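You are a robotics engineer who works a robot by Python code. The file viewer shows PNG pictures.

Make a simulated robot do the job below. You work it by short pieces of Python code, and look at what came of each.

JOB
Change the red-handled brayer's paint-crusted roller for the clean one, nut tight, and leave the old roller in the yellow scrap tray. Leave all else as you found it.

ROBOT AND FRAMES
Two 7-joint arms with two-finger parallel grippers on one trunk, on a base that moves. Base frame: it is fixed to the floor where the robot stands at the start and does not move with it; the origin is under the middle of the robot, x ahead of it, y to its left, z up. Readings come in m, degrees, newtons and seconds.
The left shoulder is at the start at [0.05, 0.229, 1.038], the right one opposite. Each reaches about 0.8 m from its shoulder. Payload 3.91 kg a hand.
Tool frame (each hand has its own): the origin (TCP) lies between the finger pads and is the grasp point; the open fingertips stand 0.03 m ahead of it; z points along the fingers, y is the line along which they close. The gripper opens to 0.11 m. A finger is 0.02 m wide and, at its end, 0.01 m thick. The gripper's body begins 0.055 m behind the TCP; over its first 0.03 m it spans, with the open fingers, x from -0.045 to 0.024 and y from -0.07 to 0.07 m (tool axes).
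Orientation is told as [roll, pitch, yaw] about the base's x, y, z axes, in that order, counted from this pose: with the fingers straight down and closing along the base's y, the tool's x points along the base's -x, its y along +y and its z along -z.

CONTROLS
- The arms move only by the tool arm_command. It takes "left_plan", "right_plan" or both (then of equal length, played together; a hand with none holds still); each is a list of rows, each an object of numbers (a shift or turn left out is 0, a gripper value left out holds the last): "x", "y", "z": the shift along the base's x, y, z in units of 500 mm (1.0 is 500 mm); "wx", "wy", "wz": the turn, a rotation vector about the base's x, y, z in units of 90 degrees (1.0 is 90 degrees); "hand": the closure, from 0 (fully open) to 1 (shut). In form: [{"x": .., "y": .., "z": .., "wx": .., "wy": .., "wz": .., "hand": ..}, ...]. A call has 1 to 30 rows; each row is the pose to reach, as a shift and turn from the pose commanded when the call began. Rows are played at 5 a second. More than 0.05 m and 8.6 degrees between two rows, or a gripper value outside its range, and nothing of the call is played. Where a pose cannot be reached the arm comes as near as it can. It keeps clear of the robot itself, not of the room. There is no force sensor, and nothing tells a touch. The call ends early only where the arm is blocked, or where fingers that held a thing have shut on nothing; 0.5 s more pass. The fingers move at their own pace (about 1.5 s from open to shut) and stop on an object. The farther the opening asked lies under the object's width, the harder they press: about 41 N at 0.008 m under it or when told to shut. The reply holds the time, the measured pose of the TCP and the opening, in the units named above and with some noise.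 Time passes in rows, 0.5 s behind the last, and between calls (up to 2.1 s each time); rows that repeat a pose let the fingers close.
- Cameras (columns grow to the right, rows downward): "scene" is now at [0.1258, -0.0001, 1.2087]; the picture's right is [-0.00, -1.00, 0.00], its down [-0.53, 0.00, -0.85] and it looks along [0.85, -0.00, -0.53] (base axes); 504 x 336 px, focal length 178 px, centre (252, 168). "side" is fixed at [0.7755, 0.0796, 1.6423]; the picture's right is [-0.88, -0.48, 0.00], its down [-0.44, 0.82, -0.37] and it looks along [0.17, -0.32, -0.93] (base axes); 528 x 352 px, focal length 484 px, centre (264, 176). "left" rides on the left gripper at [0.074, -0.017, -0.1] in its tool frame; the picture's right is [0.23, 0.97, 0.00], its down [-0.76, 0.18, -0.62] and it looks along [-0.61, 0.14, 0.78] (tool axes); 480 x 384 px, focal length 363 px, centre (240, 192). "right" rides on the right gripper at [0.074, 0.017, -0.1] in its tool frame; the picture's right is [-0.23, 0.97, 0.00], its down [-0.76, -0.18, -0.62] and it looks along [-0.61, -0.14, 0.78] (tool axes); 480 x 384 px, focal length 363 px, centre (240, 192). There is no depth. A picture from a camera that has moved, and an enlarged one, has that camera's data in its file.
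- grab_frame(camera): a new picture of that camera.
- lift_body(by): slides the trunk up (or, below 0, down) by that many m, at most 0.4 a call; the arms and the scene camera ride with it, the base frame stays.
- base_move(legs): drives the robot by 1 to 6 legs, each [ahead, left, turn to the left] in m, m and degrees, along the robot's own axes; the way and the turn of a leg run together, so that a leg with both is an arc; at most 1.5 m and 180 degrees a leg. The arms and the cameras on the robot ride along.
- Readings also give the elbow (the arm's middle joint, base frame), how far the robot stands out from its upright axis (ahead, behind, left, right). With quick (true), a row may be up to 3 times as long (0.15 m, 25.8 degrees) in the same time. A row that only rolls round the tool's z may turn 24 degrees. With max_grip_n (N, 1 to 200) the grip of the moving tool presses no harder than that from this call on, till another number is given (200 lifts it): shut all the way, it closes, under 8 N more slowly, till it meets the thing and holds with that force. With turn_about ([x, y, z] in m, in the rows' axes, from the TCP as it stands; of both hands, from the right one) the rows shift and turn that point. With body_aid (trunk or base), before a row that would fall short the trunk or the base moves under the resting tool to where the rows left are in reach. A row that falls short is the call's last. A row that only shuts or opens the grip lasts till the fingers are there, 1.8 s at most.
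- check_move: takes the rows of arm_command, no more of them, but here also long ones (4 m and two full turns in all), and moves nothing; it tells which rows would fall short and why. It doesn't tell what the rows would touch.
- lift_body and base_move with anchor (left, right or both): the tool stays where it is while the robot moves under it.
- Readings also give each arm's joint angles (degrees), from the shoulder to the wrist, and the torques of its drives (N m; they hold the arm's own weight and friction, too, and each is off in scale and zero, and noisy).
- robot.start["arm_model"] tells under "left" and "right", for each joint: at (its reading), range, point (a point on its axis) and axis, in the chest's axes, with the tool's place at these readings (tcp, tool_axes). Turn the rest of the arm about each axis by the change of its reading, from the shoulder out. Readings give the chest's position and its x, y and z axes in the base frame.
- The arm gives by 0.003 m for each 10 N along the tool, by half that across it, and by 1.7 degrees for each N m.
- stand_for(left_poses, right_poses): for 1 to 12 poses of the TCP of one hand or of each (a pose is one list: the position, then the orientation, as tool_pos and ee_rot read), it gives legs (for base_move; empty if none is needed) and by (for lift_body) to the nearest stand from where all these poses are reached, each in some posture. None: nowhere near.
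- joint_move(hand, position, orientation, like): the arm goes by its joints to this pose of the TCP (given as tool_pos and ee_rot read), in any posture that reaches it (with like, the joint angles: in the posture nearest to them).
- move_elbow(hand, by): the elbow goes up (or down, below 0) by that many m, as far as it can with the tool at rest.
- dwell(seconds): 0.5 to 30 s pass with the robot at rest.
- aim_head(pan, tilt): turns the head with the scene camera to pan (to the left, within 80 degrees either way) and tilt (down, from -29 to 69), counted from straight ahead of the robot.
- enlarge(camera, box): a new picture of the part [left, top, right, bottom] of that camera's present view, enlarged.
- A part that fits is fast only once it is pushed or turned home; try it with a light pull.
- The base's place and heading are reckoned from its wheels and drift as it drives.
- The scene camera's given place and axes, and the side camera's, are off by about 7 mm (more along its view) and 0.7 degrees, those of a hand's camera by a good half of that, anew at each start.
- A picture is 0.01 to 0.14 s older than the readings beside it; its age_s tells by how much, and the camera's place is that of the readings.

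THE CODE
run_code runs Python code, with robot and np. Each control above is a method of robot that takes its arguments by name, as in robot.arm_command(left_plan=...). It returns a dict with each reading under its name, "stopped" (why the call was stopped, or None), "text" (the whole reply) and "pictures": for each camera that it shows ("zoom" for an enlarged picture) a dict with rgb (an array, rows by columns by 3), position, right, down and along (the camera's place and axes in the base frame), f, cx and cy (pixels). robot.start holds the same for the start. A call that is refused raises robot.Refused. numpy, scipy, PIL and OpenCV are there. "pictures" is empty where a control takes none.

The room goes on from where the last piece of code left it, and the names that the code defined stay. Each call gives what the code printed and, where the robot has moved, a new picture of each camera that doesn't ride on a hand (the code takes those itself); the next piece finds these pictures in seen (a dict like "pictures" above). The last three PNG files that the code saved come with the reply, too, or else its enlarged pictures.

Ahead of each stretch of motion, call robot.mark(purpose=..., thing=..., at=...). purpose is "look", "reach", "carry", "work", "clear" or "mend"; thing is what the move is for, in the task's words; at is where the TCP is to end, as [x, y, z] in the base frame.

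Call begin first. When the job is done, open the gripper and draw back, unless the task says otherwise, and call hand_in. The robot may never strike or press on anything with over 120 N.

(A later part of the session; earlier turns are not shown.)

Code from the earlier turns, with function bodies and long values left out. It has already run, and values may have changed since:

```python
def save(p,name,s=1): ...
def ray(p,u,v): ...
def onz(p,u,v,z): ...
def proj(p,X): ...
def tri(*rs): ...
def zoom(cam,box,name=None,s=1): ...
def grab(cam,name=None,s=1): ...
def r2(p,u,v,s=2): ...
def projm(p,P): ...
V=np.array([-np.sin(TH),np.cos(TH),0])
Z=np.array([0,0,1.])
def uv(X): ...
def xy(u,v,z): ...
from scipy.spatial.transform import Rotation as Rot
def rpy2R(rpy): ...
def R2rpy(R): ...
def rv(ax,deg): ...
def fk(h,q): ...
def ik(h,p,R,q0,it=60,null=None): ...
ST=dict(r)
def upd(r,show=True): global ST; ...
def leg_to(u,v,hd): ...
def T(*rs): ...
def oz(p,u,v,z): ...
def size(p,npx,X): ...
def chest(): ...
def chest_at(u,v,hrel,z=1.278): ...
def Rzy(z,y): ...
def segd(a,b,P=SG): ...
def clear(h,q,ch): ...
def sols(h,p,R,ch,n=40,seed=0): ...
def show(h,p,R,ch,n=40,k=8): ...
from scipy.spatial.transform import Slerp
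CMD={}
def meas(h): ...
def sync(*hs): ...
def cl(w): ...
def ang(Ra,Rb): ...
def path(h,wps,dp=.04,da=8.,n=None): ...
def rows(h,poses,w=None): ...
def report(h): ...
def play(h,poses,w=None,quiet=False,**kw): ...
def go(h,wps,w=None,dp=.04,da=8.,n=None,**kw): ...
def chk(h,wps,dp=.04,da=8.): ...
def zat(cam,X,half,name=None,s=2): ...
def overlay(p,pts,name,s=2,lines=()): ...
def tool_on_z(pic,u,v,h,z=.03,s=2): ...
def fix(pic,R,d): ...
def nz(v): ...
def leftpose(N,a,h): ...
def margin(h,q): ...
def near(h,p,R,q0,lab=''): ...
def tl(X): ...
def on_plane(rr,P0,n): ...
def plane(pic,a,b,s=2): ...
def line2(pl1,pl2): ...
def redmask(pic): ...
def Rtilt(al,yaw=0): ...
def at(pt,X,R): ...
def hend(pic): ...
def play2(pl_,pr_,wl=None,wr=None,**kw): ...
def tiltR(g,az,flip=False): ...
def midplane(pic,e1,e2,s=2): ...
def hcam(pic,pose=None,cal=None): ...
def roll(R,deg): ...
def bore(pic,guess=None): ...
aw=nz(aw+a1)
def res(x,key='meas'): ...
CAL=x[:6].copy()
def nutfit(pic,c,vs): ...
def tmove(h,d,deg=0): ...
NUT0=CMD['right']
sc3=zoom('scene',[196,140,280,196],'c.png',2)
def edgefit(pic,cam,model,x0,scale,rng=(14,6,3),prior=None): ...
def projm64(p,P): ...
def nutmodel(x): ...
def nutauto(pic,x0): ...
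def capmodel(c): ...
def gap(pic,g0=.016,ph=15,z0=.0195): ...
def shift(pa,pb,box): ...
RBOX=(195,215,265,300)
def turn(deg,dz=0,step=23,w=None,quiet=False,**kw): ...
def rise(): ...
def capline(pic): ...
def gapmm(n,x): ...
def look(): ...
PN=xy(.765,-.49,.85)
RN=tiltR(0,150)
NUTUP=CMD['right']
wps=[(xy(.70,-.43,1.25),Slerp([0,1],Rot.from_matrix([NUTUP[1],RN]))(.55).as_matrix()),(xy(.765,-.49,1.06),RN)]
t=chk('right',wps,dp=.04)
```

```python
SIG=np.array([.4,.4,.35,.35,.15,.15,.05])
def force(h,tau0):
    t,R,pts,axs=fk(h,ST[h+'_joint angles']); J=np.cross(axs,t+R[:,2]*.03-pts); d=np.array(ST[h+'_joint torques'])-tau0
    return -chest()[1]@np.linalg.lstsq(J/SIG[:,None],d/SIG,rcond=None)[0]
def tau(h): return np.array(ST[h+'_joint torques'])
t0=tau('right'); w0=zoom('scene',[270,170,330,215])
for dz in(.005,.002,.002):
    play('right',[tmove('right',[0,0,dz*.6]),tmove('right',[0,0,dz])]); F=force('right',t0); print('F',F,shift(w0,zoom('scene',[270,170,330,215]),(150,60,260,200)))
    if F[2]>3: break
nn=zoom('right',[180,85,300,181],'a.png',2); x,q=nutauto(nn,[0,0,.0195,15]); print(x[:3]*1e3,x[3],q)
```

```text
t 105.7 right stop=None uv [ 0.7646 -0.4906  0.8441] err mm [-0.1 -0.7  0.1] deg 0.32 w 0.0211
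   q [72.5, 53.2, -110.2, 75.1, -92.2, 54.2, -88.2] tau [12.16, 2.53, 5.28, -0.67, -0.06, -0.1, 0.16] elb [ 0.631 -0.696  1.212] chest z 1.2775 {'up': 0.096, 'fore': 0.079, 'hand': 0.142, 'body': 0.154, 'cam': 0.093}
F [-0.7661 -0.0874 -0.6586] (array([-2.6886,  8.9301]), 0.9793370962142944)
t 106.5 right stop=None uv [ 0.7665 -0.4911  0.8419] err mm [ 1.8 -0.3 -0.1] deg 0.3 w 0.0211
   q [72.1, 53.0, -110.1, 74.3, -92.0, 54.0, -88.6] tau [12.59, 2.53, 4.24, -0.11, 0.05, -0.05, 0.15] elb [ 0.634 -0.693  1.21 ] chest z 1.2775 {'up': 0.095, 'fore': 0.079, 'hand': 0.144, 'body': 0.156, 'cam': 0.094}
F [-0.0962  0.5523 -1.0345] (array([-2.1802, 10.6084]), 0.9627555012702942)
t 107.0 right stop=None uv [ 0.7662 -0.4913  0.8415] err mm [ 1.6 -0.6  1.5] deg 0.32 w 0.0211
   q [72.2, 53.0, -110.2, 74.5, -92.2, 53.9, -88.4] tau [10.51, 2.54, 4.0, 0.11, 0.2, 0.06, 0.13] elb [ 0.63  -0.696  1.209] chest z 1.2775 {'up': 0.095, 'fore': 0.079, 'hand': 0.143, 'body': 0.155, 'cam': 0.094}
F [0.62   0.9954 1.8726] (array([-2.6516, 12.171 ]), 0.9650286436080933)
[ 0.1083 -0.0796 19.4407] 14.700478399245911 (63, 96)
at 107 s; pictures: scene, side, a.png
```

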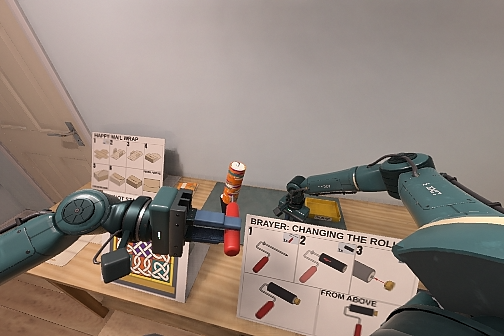

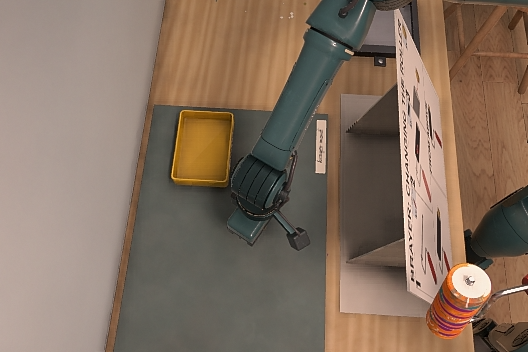

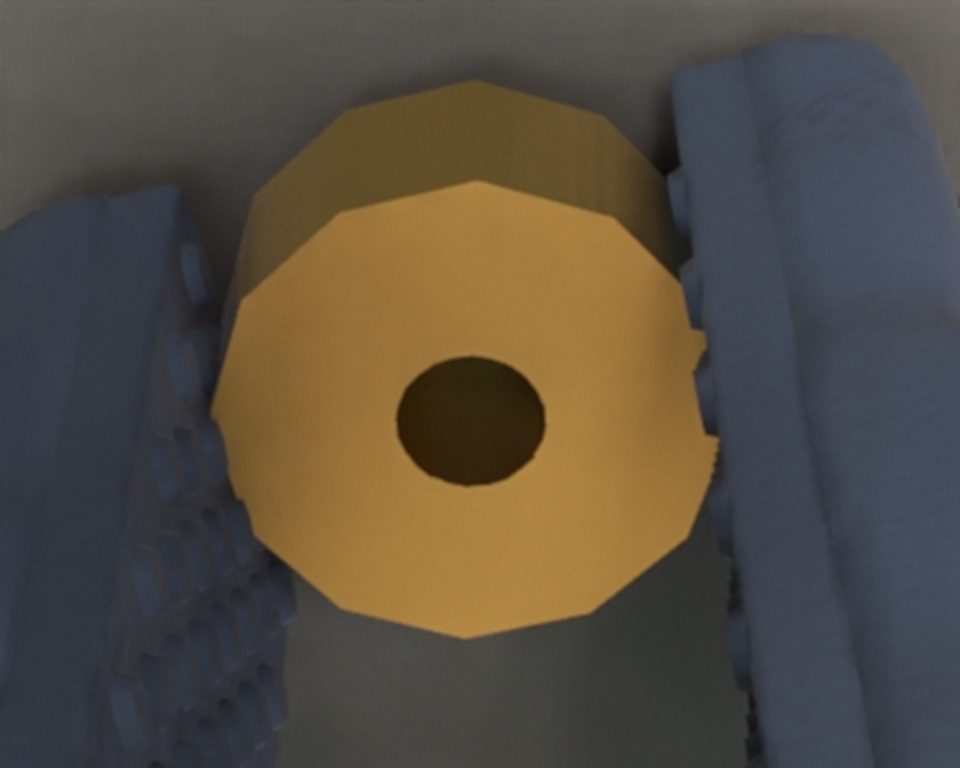

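```python
play('right',[tmove('right',[0,0,.0015])]); F=force('right',t0); print('F',F,shift(w0,zoom('scene',[270,170,330,215]),(150,60,260,200)))
if F[2]>3 or meas('right')[0][2]-CMD['right'][0][2]>.002:
    ps=tmove('right',[0,0,-.002]); play('right',[ps,ps],w=[None,.04]); NUTSET=CMD['right']
    nn=zoom('right',[180,85,300,181],'a.png',2); x,q=nutauto(nn,[0,0,.0195,15]); print(x[:3]*1e3,x[3],q)
```

```text
t 107.5 right stop=None uv [ 0.7662 -0.4913  0.8414] err mm [ 1.6 -0.6  2.9] deg 0.3 w 0.0211
   q [72.0, 52.9, -110.1, 74.2, -92.0, 53.9, -88.7] tau [9.5, 1.58, 3.82, -0.73, 0.04, -0.27, 0.12] elb [ 0.628 -0.693  1.206] chest z 1.2782 {'up': 0.095, 'fore': 0.078, 'hand': 0.143, 'body': 0.155, 'cam': 0.093}
F [-0.5726 -1.0227  6.6063] (array([-3.2272, 11.889 ]), 0.9626857042312622)
t 108.1 right stop=None uv [ 0.7651 -0.4895  0.8409] err mm [-0.1  0.6  0.4] deg 0.3 w 0.04
   q [72.0, 52.9, -110.1, 74.3, -92.1, 53.9, -88.5] tau [12.0, 2.4, 5.04, -0.25, 0.0, -0.06, 0.14] elb [ 0.628 -0.693  1.206] chest z 1.2762 {'up': 0.094, 'fore': 0.079, 'hand': 0.145, 'body': 0.157, 'cam': 0.095}
[ 0.1236 -0.0911 18.1456] 14.783782303559928 (67, 96)
at 108 s; pictures: scene, side, a.png
```

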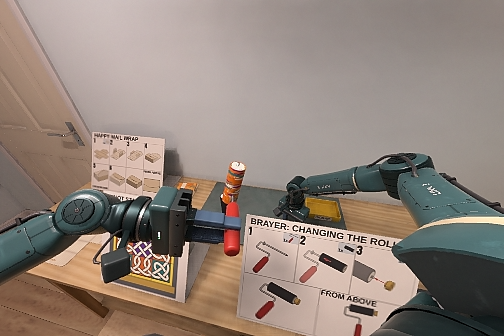

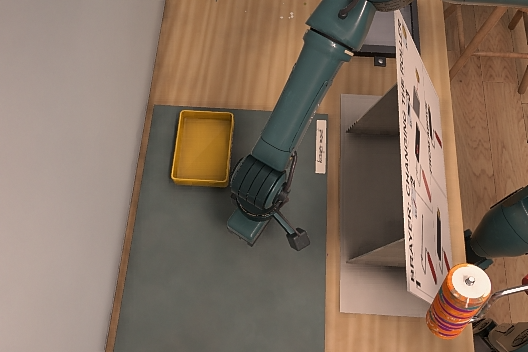

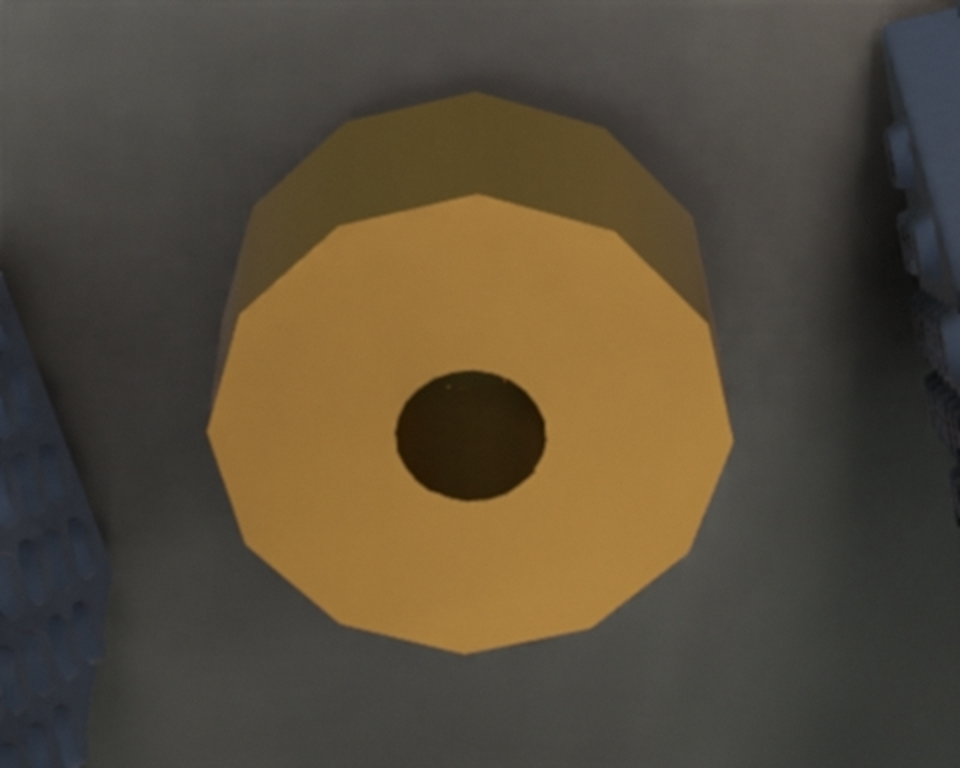

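```python
N0=NUT0[0]+NUT0[1]@np.array([.0005,0,.0192]); TOP=N0-.0155*aw
def sideR(g,azc):
    d=chest()[1]@np.array([np.cos(np.radians(azc)),np.sin(np.radians(azc)),0]); d=nz(d-aw*(d@aw)); g=np.radians(g)
    z=-(aw*np.cos(g)+d*np.sin(g)); return Rzy(z,np.cross(z,aw))
RO=sideR(60,-100); GO=np.array([0,0,.019]); PO=TOP-.025*aw-RO@GO
print(uv(PO),uv(RO[:,2]),uv(RO[:,0]))
wps=[(xy(.765,-.49,.93),RN),(xy(.745,-.48,1.15),Slerp([0,1],Rot.from_matrix([RN,RO]))(.45).as_matrix()),(PO-.10*RO[:,2],Slerp([0,1],Rot.from_matrix([RN,RO]))(.92).as_matrix()),(PO-.045*RO[:,2],RO)]
print(ang(RN,RO))
robot.mark(purpose='reach',thing='paint-crusted roller',at=list(PO))
def sim(h,ps):
    q=np.array(ST[h+'_joint angles']); c,Rc=chest()
    for i,(p,R) in enumerate(ps):
        q,e=ik(h,Rc.T@(p-c),Rc.T@R,q); cc,el=clear(h,q,(c,Rc))
        if i%3==0 or i==len(ps)-1: print(i,np.round(uv(p),3),np.round(q),round(e,3),round(min(cc.values()),3),round(segd(p,p+.03*R[:,2]),3))
sim('right',path('right',wps)); t=chk('right',wps)
```

```text
[ 0.5795 -0.3483  1.2038] [-0.4434  0.8577 -0.2602] [-0.131   0.2251  0.9655]
80.50768226180197
0 [ 0.765 -0.49   0.864] [  75.   55. -110.   78.  -93.   57.  -87.] 0.0 0.089 0.168
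3 [ 0.765 -0.49   0.945] [  84.   62. -107.   87.  -90.   66.  -87.] 0.0 0.094 0.186
6 [ 0.758 -0.486  1.067] [ 93.  69. -99.  88. -70.  79. -90.] 0.0 0.143 0.175
9 [ 0.736 -0.477  1.168] [ 97.  74. -92.  87. -50.  85. -85.] 0.0 0.165 0.162
12 [ 0.656 -0.452  1.222] [ 96.  84. -89. 104. -33.  71. -75.] 0.0 0.153 0.149
15 [ 0.609 -0.41   1.224] [ 92.  86. -92. 116. -22.  53. -77.] 0.0 0.127 0.144
16 [ 0.599 -0.387  1.215] [ 91.  83. -93. 117. -20.  47. -79.] 0.0 0.115 0.136
17 rows: every row is in reach
at 108 s; pictures: scene, side
```

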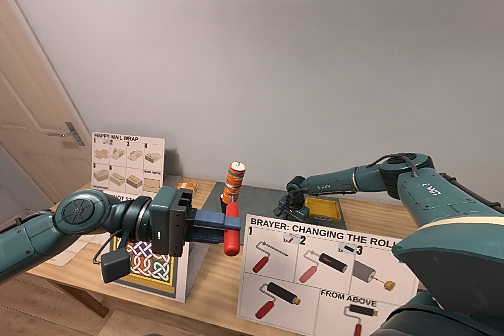

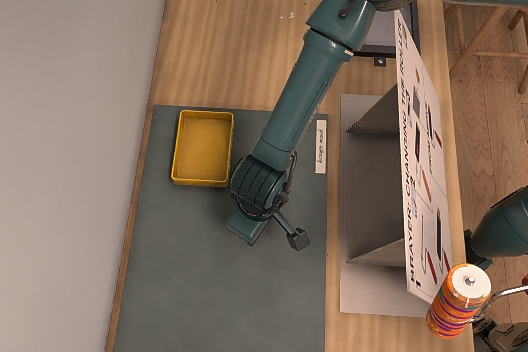

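```python
go('right',wps,w=.054)
R12=grab('right'); cam=hcam(R12,CMD['right'])
def circ(c,a,r,n=40):
    e1=nz(np.cross(a,[1,0,0]));e2=np.cross(a,e1); return [c+r*(np.cos(t)*e1+np.sin(t)*e2) for t in np.linspace(0,2*np.pi,n)]
overlay(cam,[TOP,TOP+.007*aw],'a.png',lines=[circ(TOP,aw,.0178),circ(TOP-.1*aw,aw,.0178)])
zoom('scene',[196,130,316,210],'c.png',2);
```

```text
t 112.0 right stop=None uv [ 0.5996 -0.3874  1.2163] err mm [ 0.4 -0.4  0.8] deg 0.34 w 0.0545
   q [87.7, 82.7, -89.7, 116.7, -20.3, 47.4, -78.3] tau [7.49, 0.81, 6.38, -0.69, 0.68, -0.09, 0.1] elb [ 0.569 -0.826  1.274] chest z 1.2764 {'up': 0.158, 'fore': 0.156, 'hand': 0.129, 'body': 0.115, 'cam': 0.226}
at 112 s; pictures: scene, side, a.png, c.png
```

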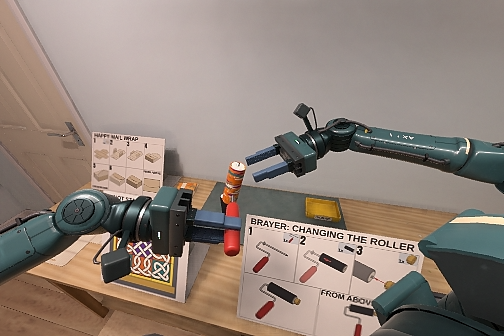

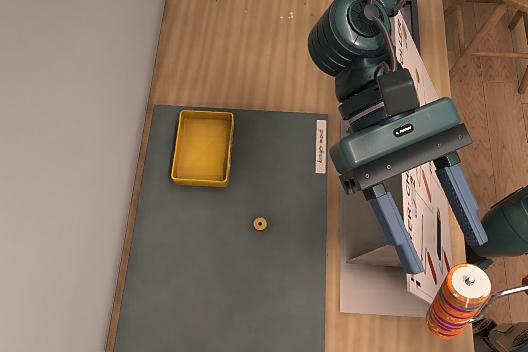

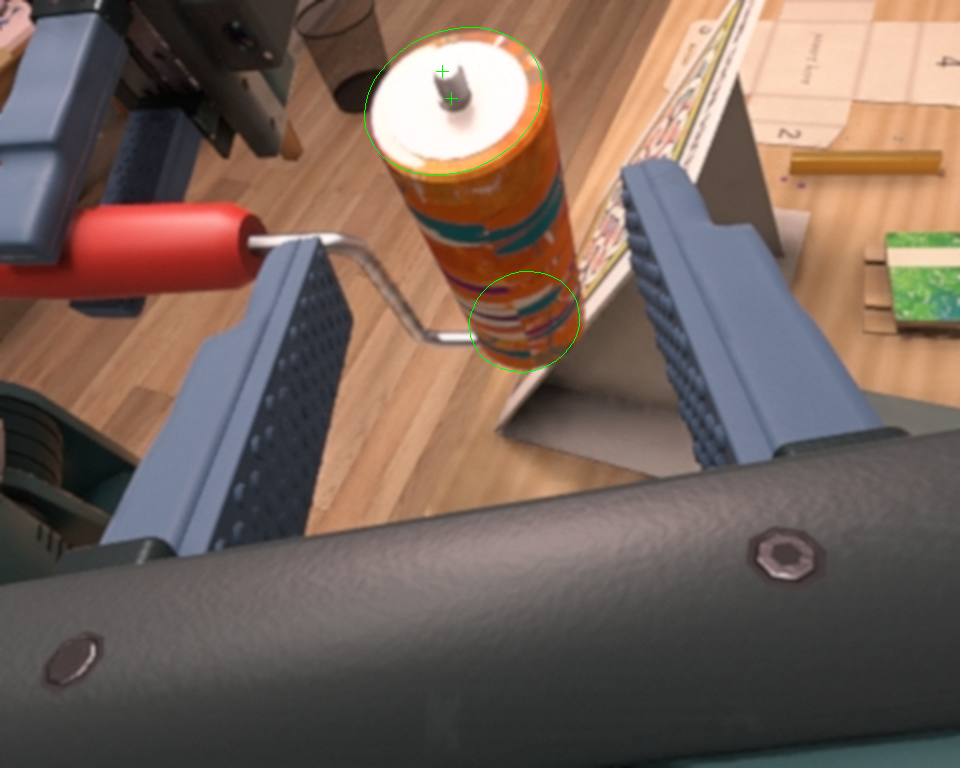

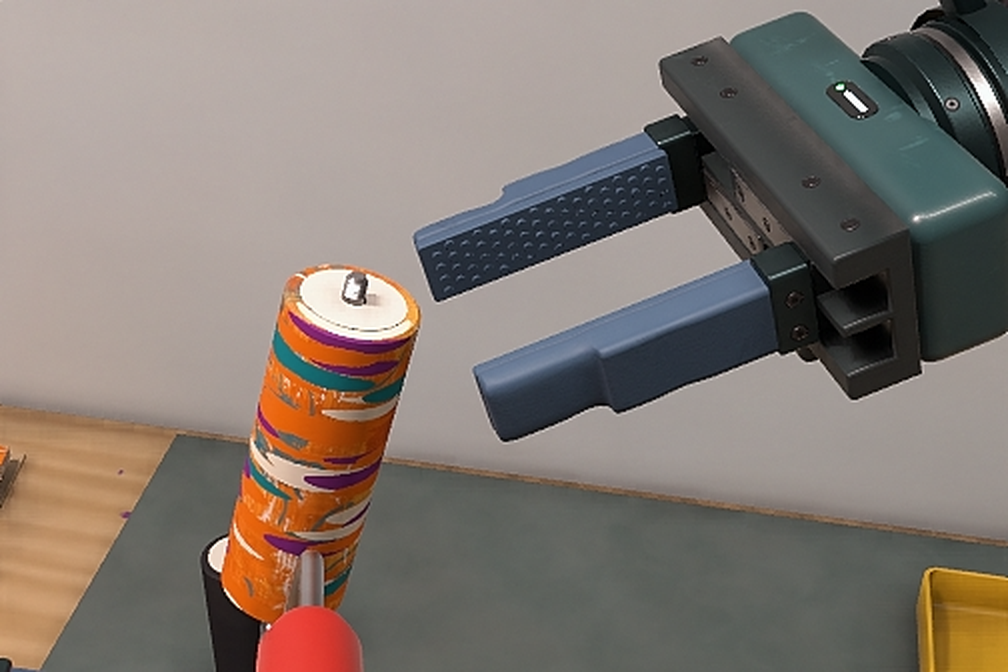

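```python
PO=PO+RO@np.array([0,.0006,0])
go('right',[(PO,RO)],n=4,quiet=True); play('right',[CMD['right']],w=0)
RO1=grab('right','a.png',2); ro1=zoom('right',[150,40,330,184]); sco1=zoom('scene',[196,140,280,196]); print(shift(sc3,sco1,(175,270,240,330)),hend(grab('left')))
t0=tau('right')
if ST['right_gripper_width']>.03:
    robot.mark(purpose='work',thing='paint-crusted roller',at=list(PO+.128*aw))
    go('right',[(PO+.128*aw,RO)],n=12); print(force('right',t0),hend(grab('left')))
RO2=grab('right','b.png',2); sco2=zoom('scene',[186,110,306,220],'c.png',2)
```

```text
t 114.0 right stop=None uv [ 0.5802 -0.3486  1.2062] err mm [ 0.4 -0.5  2.4] deg 0.4 w 0.0351
   q [89.4, 76.4, -93.8, 118.5, -21.7, 39.0, -77.6] tau [8.39, -0.09, 6.24, -0.21, 0.58, -0.21, 0.11] elb [ 0.591 -0.805  1.276] chest z 1.2771 {'up': 0.154, 'fore': 0.153, 'hand': 0.113, 'body': 0.104, 'cam': 0.21}
(array([-0.1171,  1.0019]), 0.9571397304534912) (np.float64(47.14), np.float64(267.83))
t 116.8 right stop=None uv [ 0.5959 -0.3798  1.3289] err mm [ 2.6 -0.8  1.4] deg 0.29 w 0.0342
   q [101.7, 79.1, -83.8, 114.4, -23.7, 52.3, -57.4] tau [8.01, -2.08, 6.48, -2.13, 0.82, -0.66, 0.02] elb [ 0.582 -0.815  1.296] chest z 1.2771 {'up': 0.174, 'fore': 0.183, 'hand': 0.235, 'body': 0.226, 'cam': 0.332}
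[ 1.0693 -4.6233 -0.91  ] (np.float64(58.42), np.float64(270.84))
at 117 s; pictures: scene, side, a.png, b.png, c.png
```

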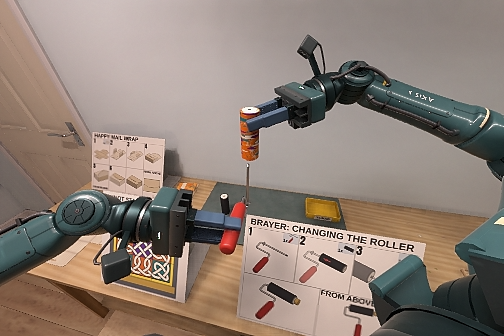

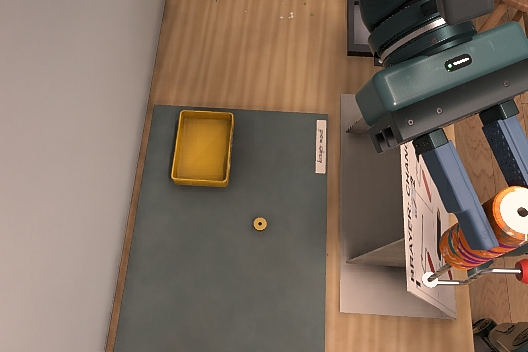

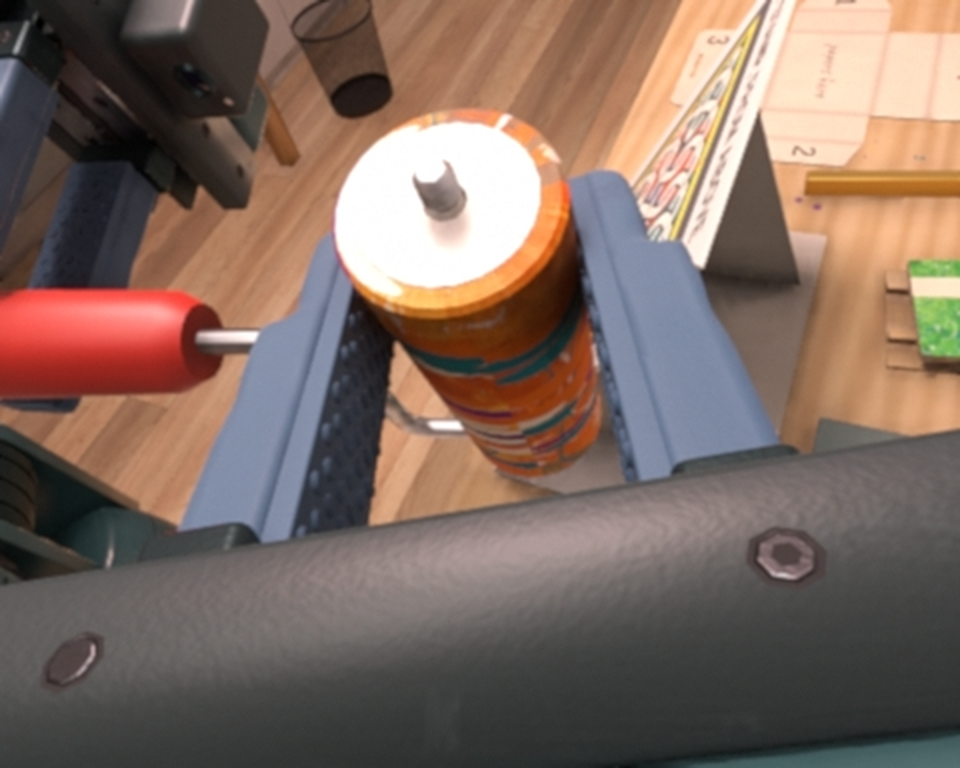

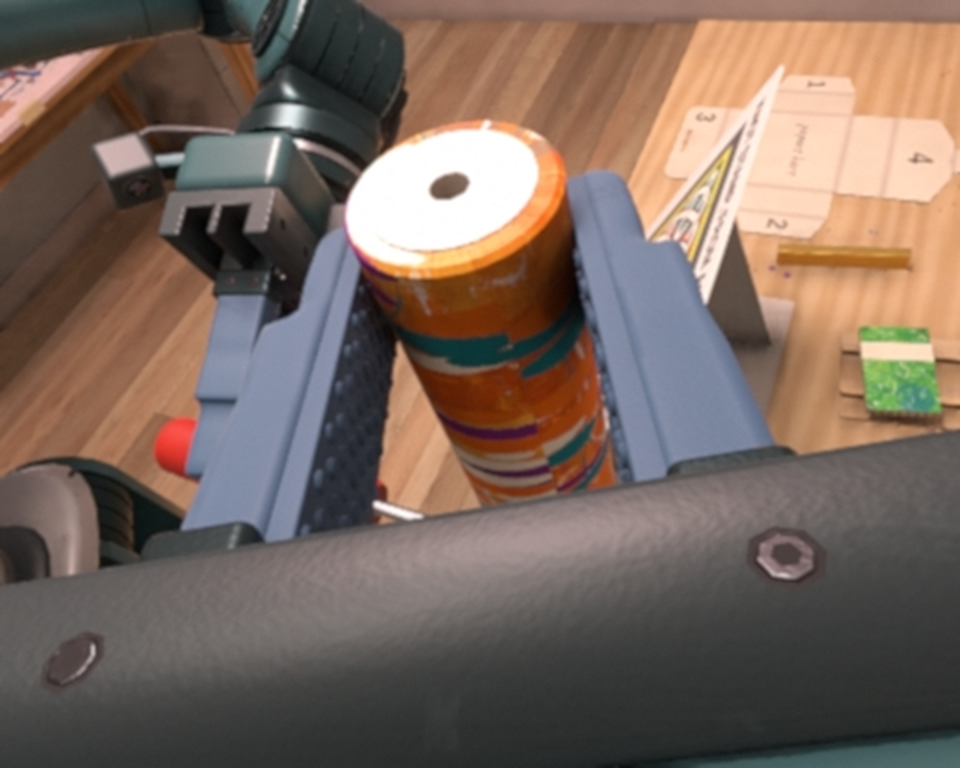

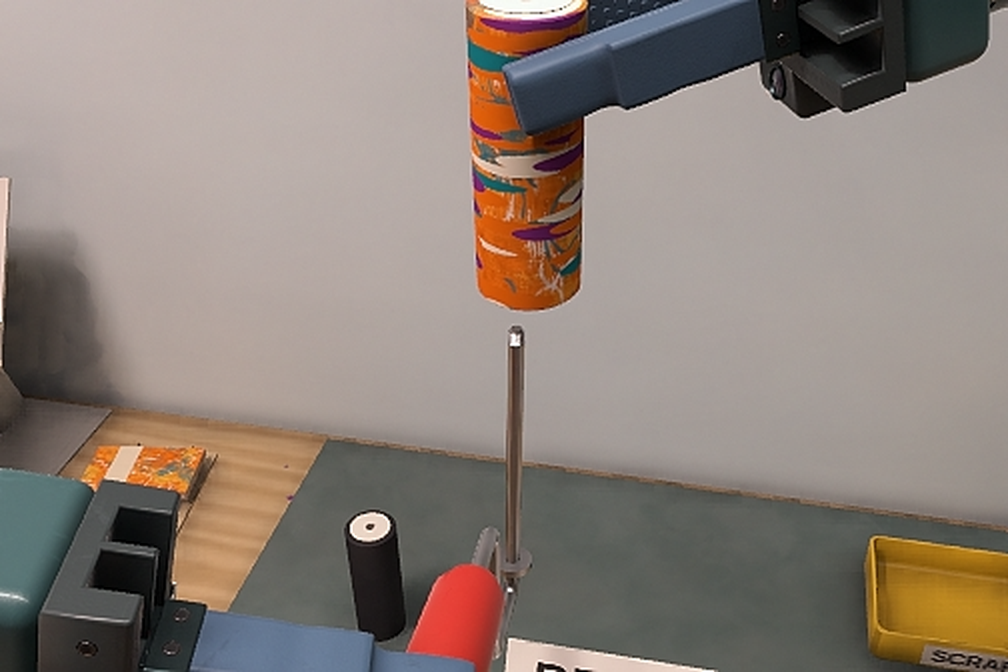

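```python
report('left')
L20=grab('left','a.png',2)
sca=zoom('scene',[180,160,300,260],'b.png',2)
sda=zoom('side',[400,225,528,310],'c.png',2)
```

```text
t 116.8 left stop=None uv [ 0.4408 -0.346   1.1848] err mm [ 0.1 -1.  -1.4] deg 0.41 w 0.0253
   q [67.4, 33.5, -73.8, 117.4, 127.5, -42.1, 38.2] tau [10.19, -0.24, 5.89, 1.7, 0.74, 0.76, 0.13] elb [0.159 0.017 1.181] chest z 1.2771 {'up': 0.363, 'fore': 0.2, 'hand': 0.176, 'body': 0.149, 'cam': 0.265}
at 117 s; pictures: a.png, b.png, c.png
```

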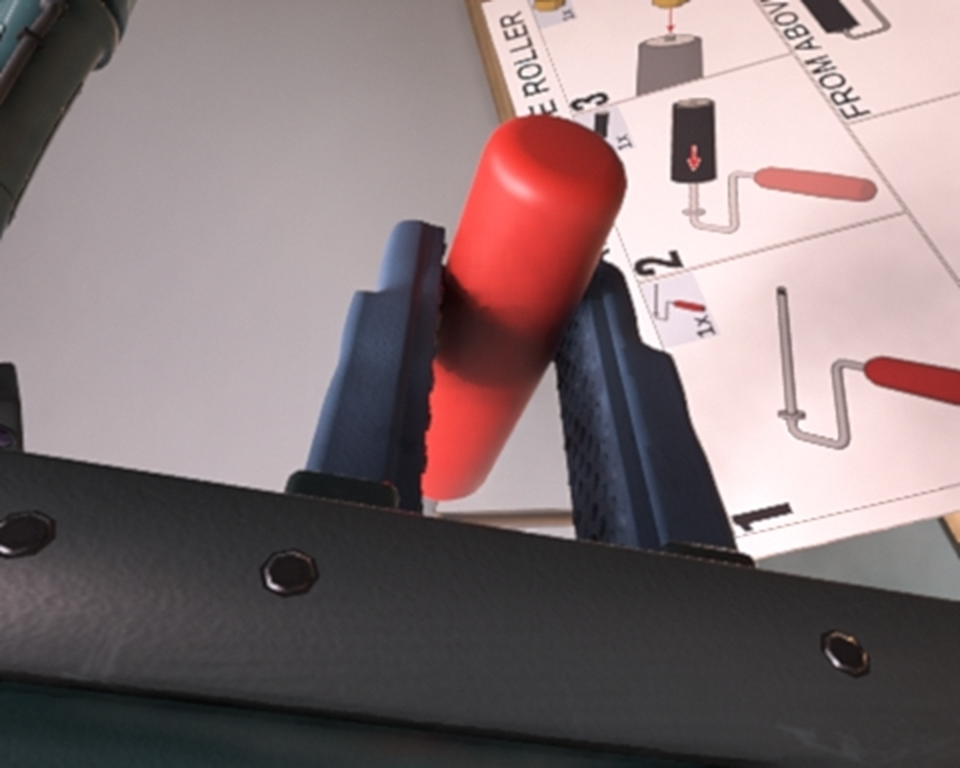

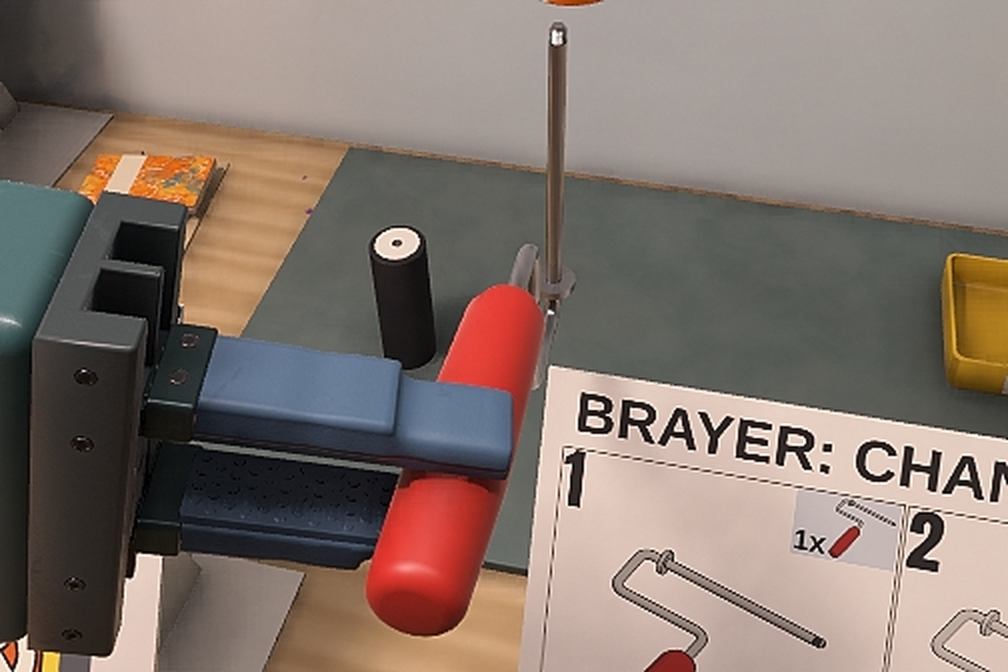

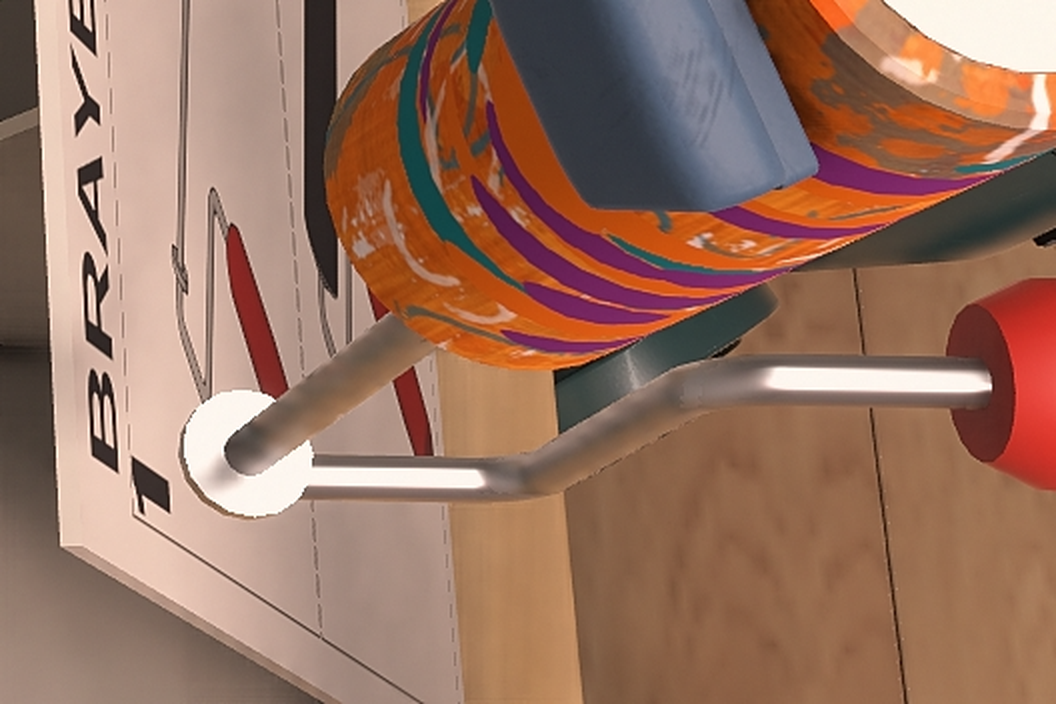

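```python
pa=plane(sca,(557.5,45),(553,275)); pb=plane(sda,(249,451),(415,331)); a2=nz(np.cross(pa[1],pb[1])); a2*=np.sign(a2[2]); print('axle',uv(a2),'was',uv(aw))
print('collar',T(r2(sca,553,281),r2(sda,247,453)))
p,R=CMD['right']
mr=midplane(sco2,((467,10),(478,290)),((589,10),(580,290))); ar=nz(np.cross(mr[1],R[:,1])); ar*=np.sign(ar[2]); art=R.T@ar; print('roller axis',uv(ar),art,np.degrees(np.arccos(-art[2])))
cam=hcam(RO2)
def rollmodel(x):
    c=x[:3]; a=nz([np.sin(x[3]),x[4],-np.cos(x[3])]); e1=nz(np.cross(a,[0,1,0]));e2=np.cross(a,e1); t=np.linspace(0,2*np.pi,48,endpoint=False)[:,None]
    D=np.cos(t)*e1+np.sin(t)*e2; Tt=-np.sin(t)*e1+np.cos(t)*e2; P=[c+CAPR*D,c+.0032*D[::2]];Tn=[Tt,Tt[::2]]
    o=np.array([.074,.017,-.1])+CAL[:3]; w=o-c; w=w-a*(w@a); dist=np.linalg.norm(w); w/=dist; sd=np.cross(a,w); k=RR/dist; s=np.linspace(.008,.09,30)[:,None]
    for sg in(-1,1): P.append(c-s*a+RR*(k*w+sg*np.sqrt(1-k*k)*sd)); Tn.append(np.tile(a,(30,1)))
    return np.vstack(P),np.vstack(Tn)
CAPR=.0141;RR=.018
o,d=r2(cam,449,186); c0=o+d*.118
x,q=edgefit(RO2,cam,rollmodel,[*c0,np.arccos(-art[2]),0],[1e-3,1e-3,1e-3,.02,.02],rng=(8,4,2)); print(x[:3]*1e3,np.degrees(x[3:]),q)
overlay(cam,rollmodel(x)[0][::3],'a.png'); XO=x
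```

```text
axle [ 0.0598 -0.016   0.9981] was [ 0.1082 -0.2339  0.9662]
collar (array([ 0.5692, -0.3528,  1.1296]), array([0.0031, 0.0031]))
roller axis [-0.0112 -0.0058  0.9999] [ 0.9656  0.     -0.2601] 74.92310581620663
[19.0501 -0.1631 15.4999] [74.7711 -0.1732] (92, 132)
at 117 s; pictures: a.png
```

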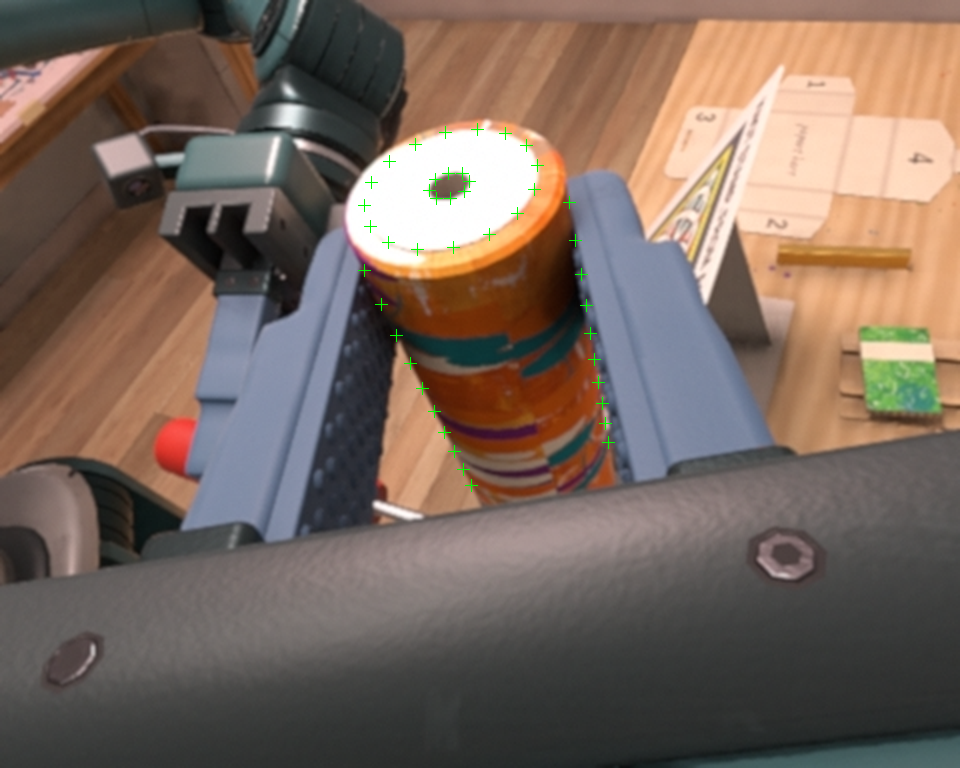

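```python
GO=np.array([0,0,.0207]); RT=rv(V,-9)@tiltR(17,90)
wps=[at(GO,xy(.70,-.44,1.29),Slerp([0,1],Rot.from_matrix([RO,RT]))(.3).as_matrix()),at(GO,xy(.83,-.59,1.12),Slerp([0,1],Rot.from_matrix([RO,RT]))(.85).as_matrix()),at(GO,xy(.872,-.64,.945),RT)]
robot.mark(purpose='carry',thing='old roller',at=list(at(GO,xy(.874,-.65,.83),RT)[0]))
t=chk('right',wps,dp=.035)
if 'every row' in t: go('right',wps,dp=.035)
RO3=grab('right','a.png',2); zat('scene',xy(.87,-.62,.9),50,'b.png'); print(hend(grab('left')))
```

```text
17 rows: every row is in reach
t 120.8 right stop=None uv [ 0.8689 -0.6486  0.9646] err mm [ 1.1 -2.3  0. ] deg 0.14 w 0.0342
   q [84.5, 77.9, -109.9, 68.6, -67.0, 51.5, -72.3] tau [9.13, 1.83, 5.72, -0.97, 0.04, -0.23, 0.13] elb [ 0.584 -0.808  1.261] chest z 1.276 {'up': 0.143, 'fore': 0.129, 'hand': 0.223, 'body': 0.192, 'cam': 0.251}
(np.float64(58.51), np.float64(270.61))
at 121 s; pictures: scene, side, a.png, b.png
```

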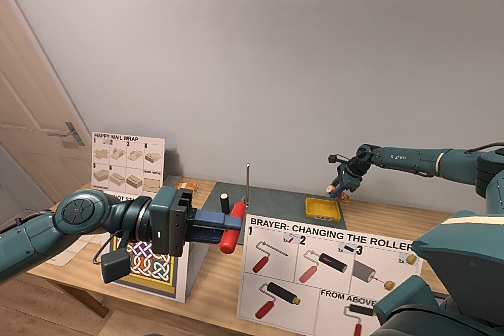

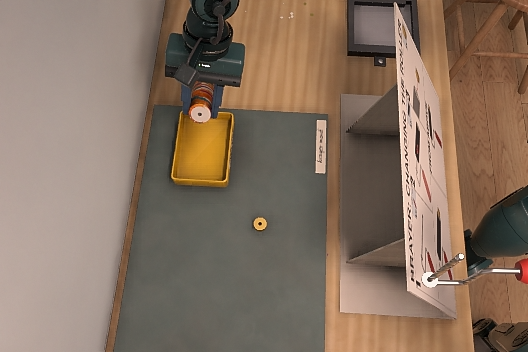

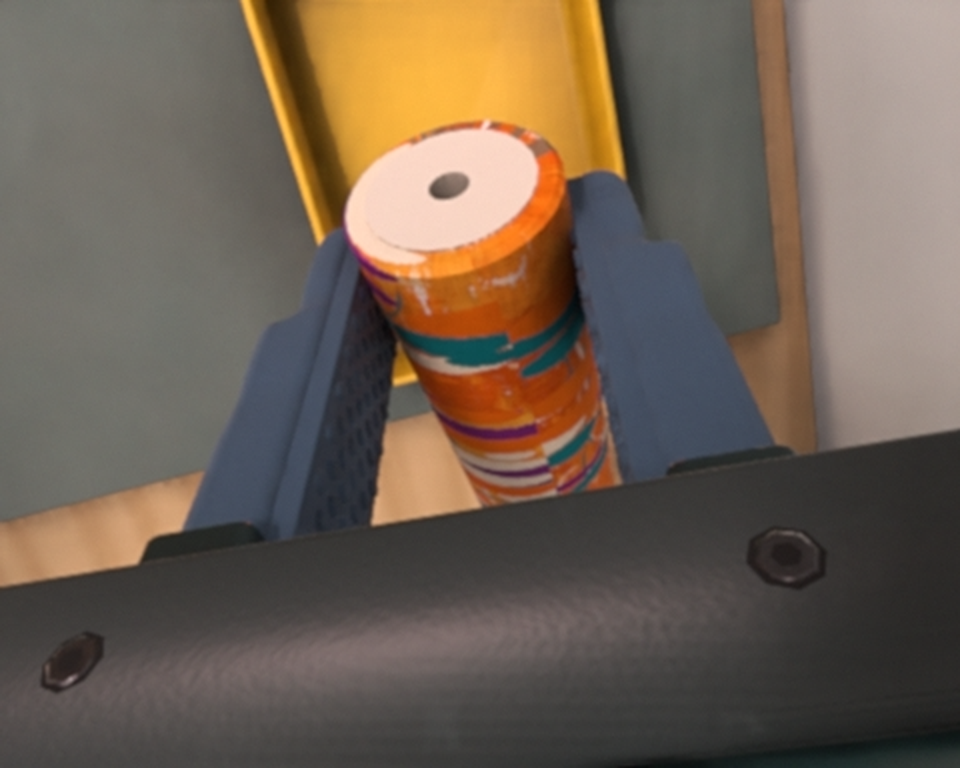

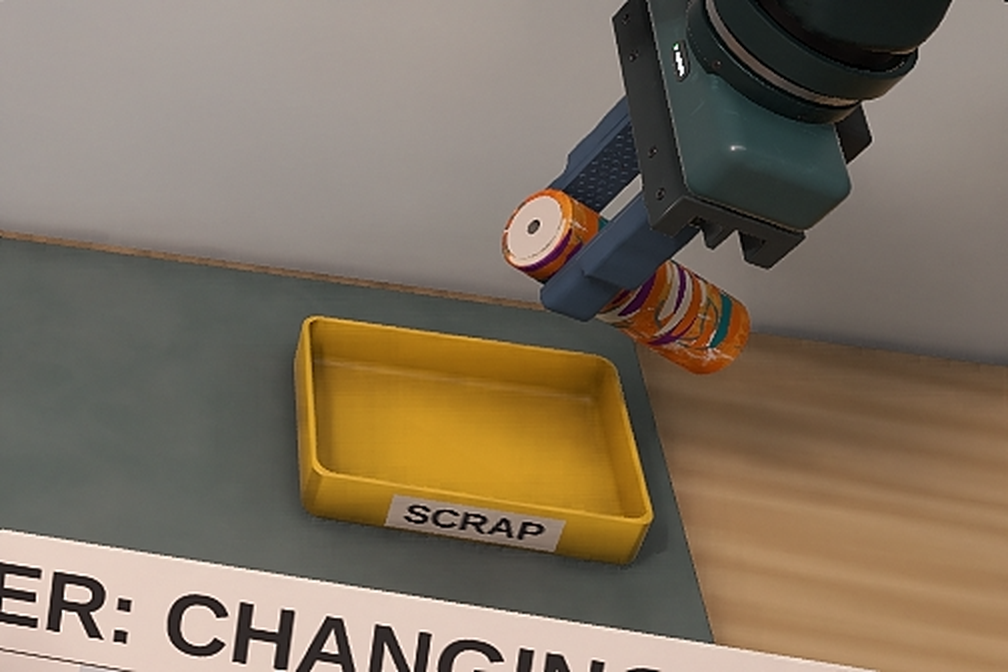

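```python
cam=hcam(RO3,meas('right'))
for z in(.838,.843): print([np.round(oz(cam,*a,z),4) for a in((243,2),(318,243),(597,2),(625,178),(400,385))])
print('mat corner',oz(cam,779,321,.8075),'wall',oz(cam,805,300,.805))
RT2=rv(V,-8)@tiltR(-15.2,90); art=nz([np.sin(XO[3]),0,-np.cos(XO[3])]); CO=XO[:3]-.05*art
print(uv(RT2@art)); fin=at(CO,xy(.874,-.622,.8295),RT2); print(uv(fin[0]),[round(uv(fin[0]+RT2@np.array([sx*.01,sy*.03,.03]))[2],4) for sx in(-1,1) for sy in(-1,1)])
show('right',*fin,chest(),n=30,k=6)
```

```text
[array([ 0.8292, -0.5734,  0.838 ]), array([ 0.8294, -0.6434,  0.838 ]), array([ 0.9292, -0.5951,  0.838 ]), array([ 0.9294, -0.6468,  0.838 ]), array([ 0.8418, -0.6962,  0.838 ])]
[array([ 0.83  , -0.5743,  0.843 ]), array([ 0.8302, -0.6428,  0.843 ]), array([ 0.9278, -0.5956,  0.843 ]), array([ 0.9281, -0.6461,  0.843 ]), array([ 0.8424, -0.6945,  0.843 ])]
mat corner [ 0.9895 -0.7191  0.8075] wall [ 1.0018 -0.7141  0.805 ]
[-0.0001  1.      0.0005]
[ 0.8714 -0.5863  0.8493] [np.float64(0.8191), np.float64(0.8274), np.float64(0.8139), np.float64(0.8222)]
   [ 37.  16.  25.  49. 161.  84. -80.] elb [ 0.55 -0.58  1.05] {'up': -0.032, 'fore': -0.041, 'hand': 0.224, 'body': 0.209, 'cam': 0.26}
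   [ 44.   7.  49.  49. -43. -78.  90.] elb [ 0.55 -0.53  1.07] {'up': -0.024, 'fore': -0.043, 'hand': 0.224, 'body': 0.209, 'cam': 0.26}
   [ 50.   3.  64.  49. 123.  73. -95.] elb [ 0.55 -0.5   1.09] {'up': -0.018, 'fore': -0.037, 'hand': 0.224, 'body': 0.209, 'cam': 0.26}
   [ 56.   1.  77.  49. 111.  67. -98.] elb [ 0.56 -0.49  1.11] {'up': -0.01, 'fore': -0.017, 'hand': 0.224, 'body': 0.209, 'cam': 0.259}
   [  68.   49. -103.   50.   80.  -62.  138.] elb [ 0.63 -0.68  1.19] {'up': 0.077, 'fore': 0.079, 'hand': 0.224, 'body': 0.209, 'cam': 0.259}
   [  83.   41. -144.   49.  110.  -48.  137.] elb [ 0.64 -0.63  1.23] {'up': 0.118, 'fore': 0.114, 'hand': 0.224, 'body': 0.209, 'cam': 0.26}
at 121 s; pictures: none, as the robot has not moved
```

```python
wps=[at(CO,xy(.879,-.626,.89),RT2),at(CO,xy(.879,-.626,.832),RT2)]
t=chk('right',wps,dp=.02)
if 'every row' in t:
    go('right',wps,dp=.02); t0=tau('right')
    for dz in(.004,.002):
        p,R=CMD['right']; play('right',[(p-dz*Z,R)]); F=force('right',t0); print(F)
        if F[2]>2.5: break
RO4=grab('right','a.png',2); zat('scene',xy(.87,-.62,.86),45,'b.png');zat('side',xy(.87,-.62,.83),70,'c.png');
```

```text
9 rows: every row is in reach
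t 123.0 right stop=None uv [ 0.8762 -0.5912  0.8524] err mm [ 0.2 -0.8  0.6] deg 0.09 w 0.0342
   q [74.2, 47.2, -118.4, 47.9, -89.3, 57.3, -43.3] tau [13.56, 2.51, 3.12, -2.21, -0.32, -0.04, 0.12] elb [ 0.638 -0.666  1.208] chest z 1.276 {'up': 0.093, 'fore': 0.095, 'hand': 0.229, 'body': 0.212, 'cam': 0.266}
t 123.4 right stop=None uv [ 0.8778 -0.5911  0.8495] err mm [ 1.6 -0.1  1.7] deg 0.09 w 0.0342
   q [73.6, 46.8, -118.2, 47.1, -89.1, 57.1, -43.7] tau [12.69, 2.61, 3.08, -1.95, -0.3, -0.08, 0.12] elb [ 0.637 -0.66   1.204] chest z 1.2761 {'up': 0.091, 'fore': 0.093, 'hand': 0.23, 'body': 0.211, 'cam': 0.265}
[-0.2113  0.0805  1.7933]
t 123.9 right stop=None uv [ 0.8778 -0.591   0.8493] err mm [ 1.5 -0.   3.5] deg 0.12 w 0.0342
   q [73.5, 46.6, -118.1, 46.8, -89.0, 57.1, -43.7] tau [10.5, 0.55, 2.86, -1.57, 0.2, -0.44, 0.0] elb [ 0.637 -0.66   1.204] chest z 1.275 {'up': 0.09, 'fore': 0.093, 'hand': 0.231, 'body': 0.212, 'cam': 0.267}
[-0.0459 -1.5802  7.8767]
at 124 s; pictures: scene, side, a.png, b.png, c.png
```

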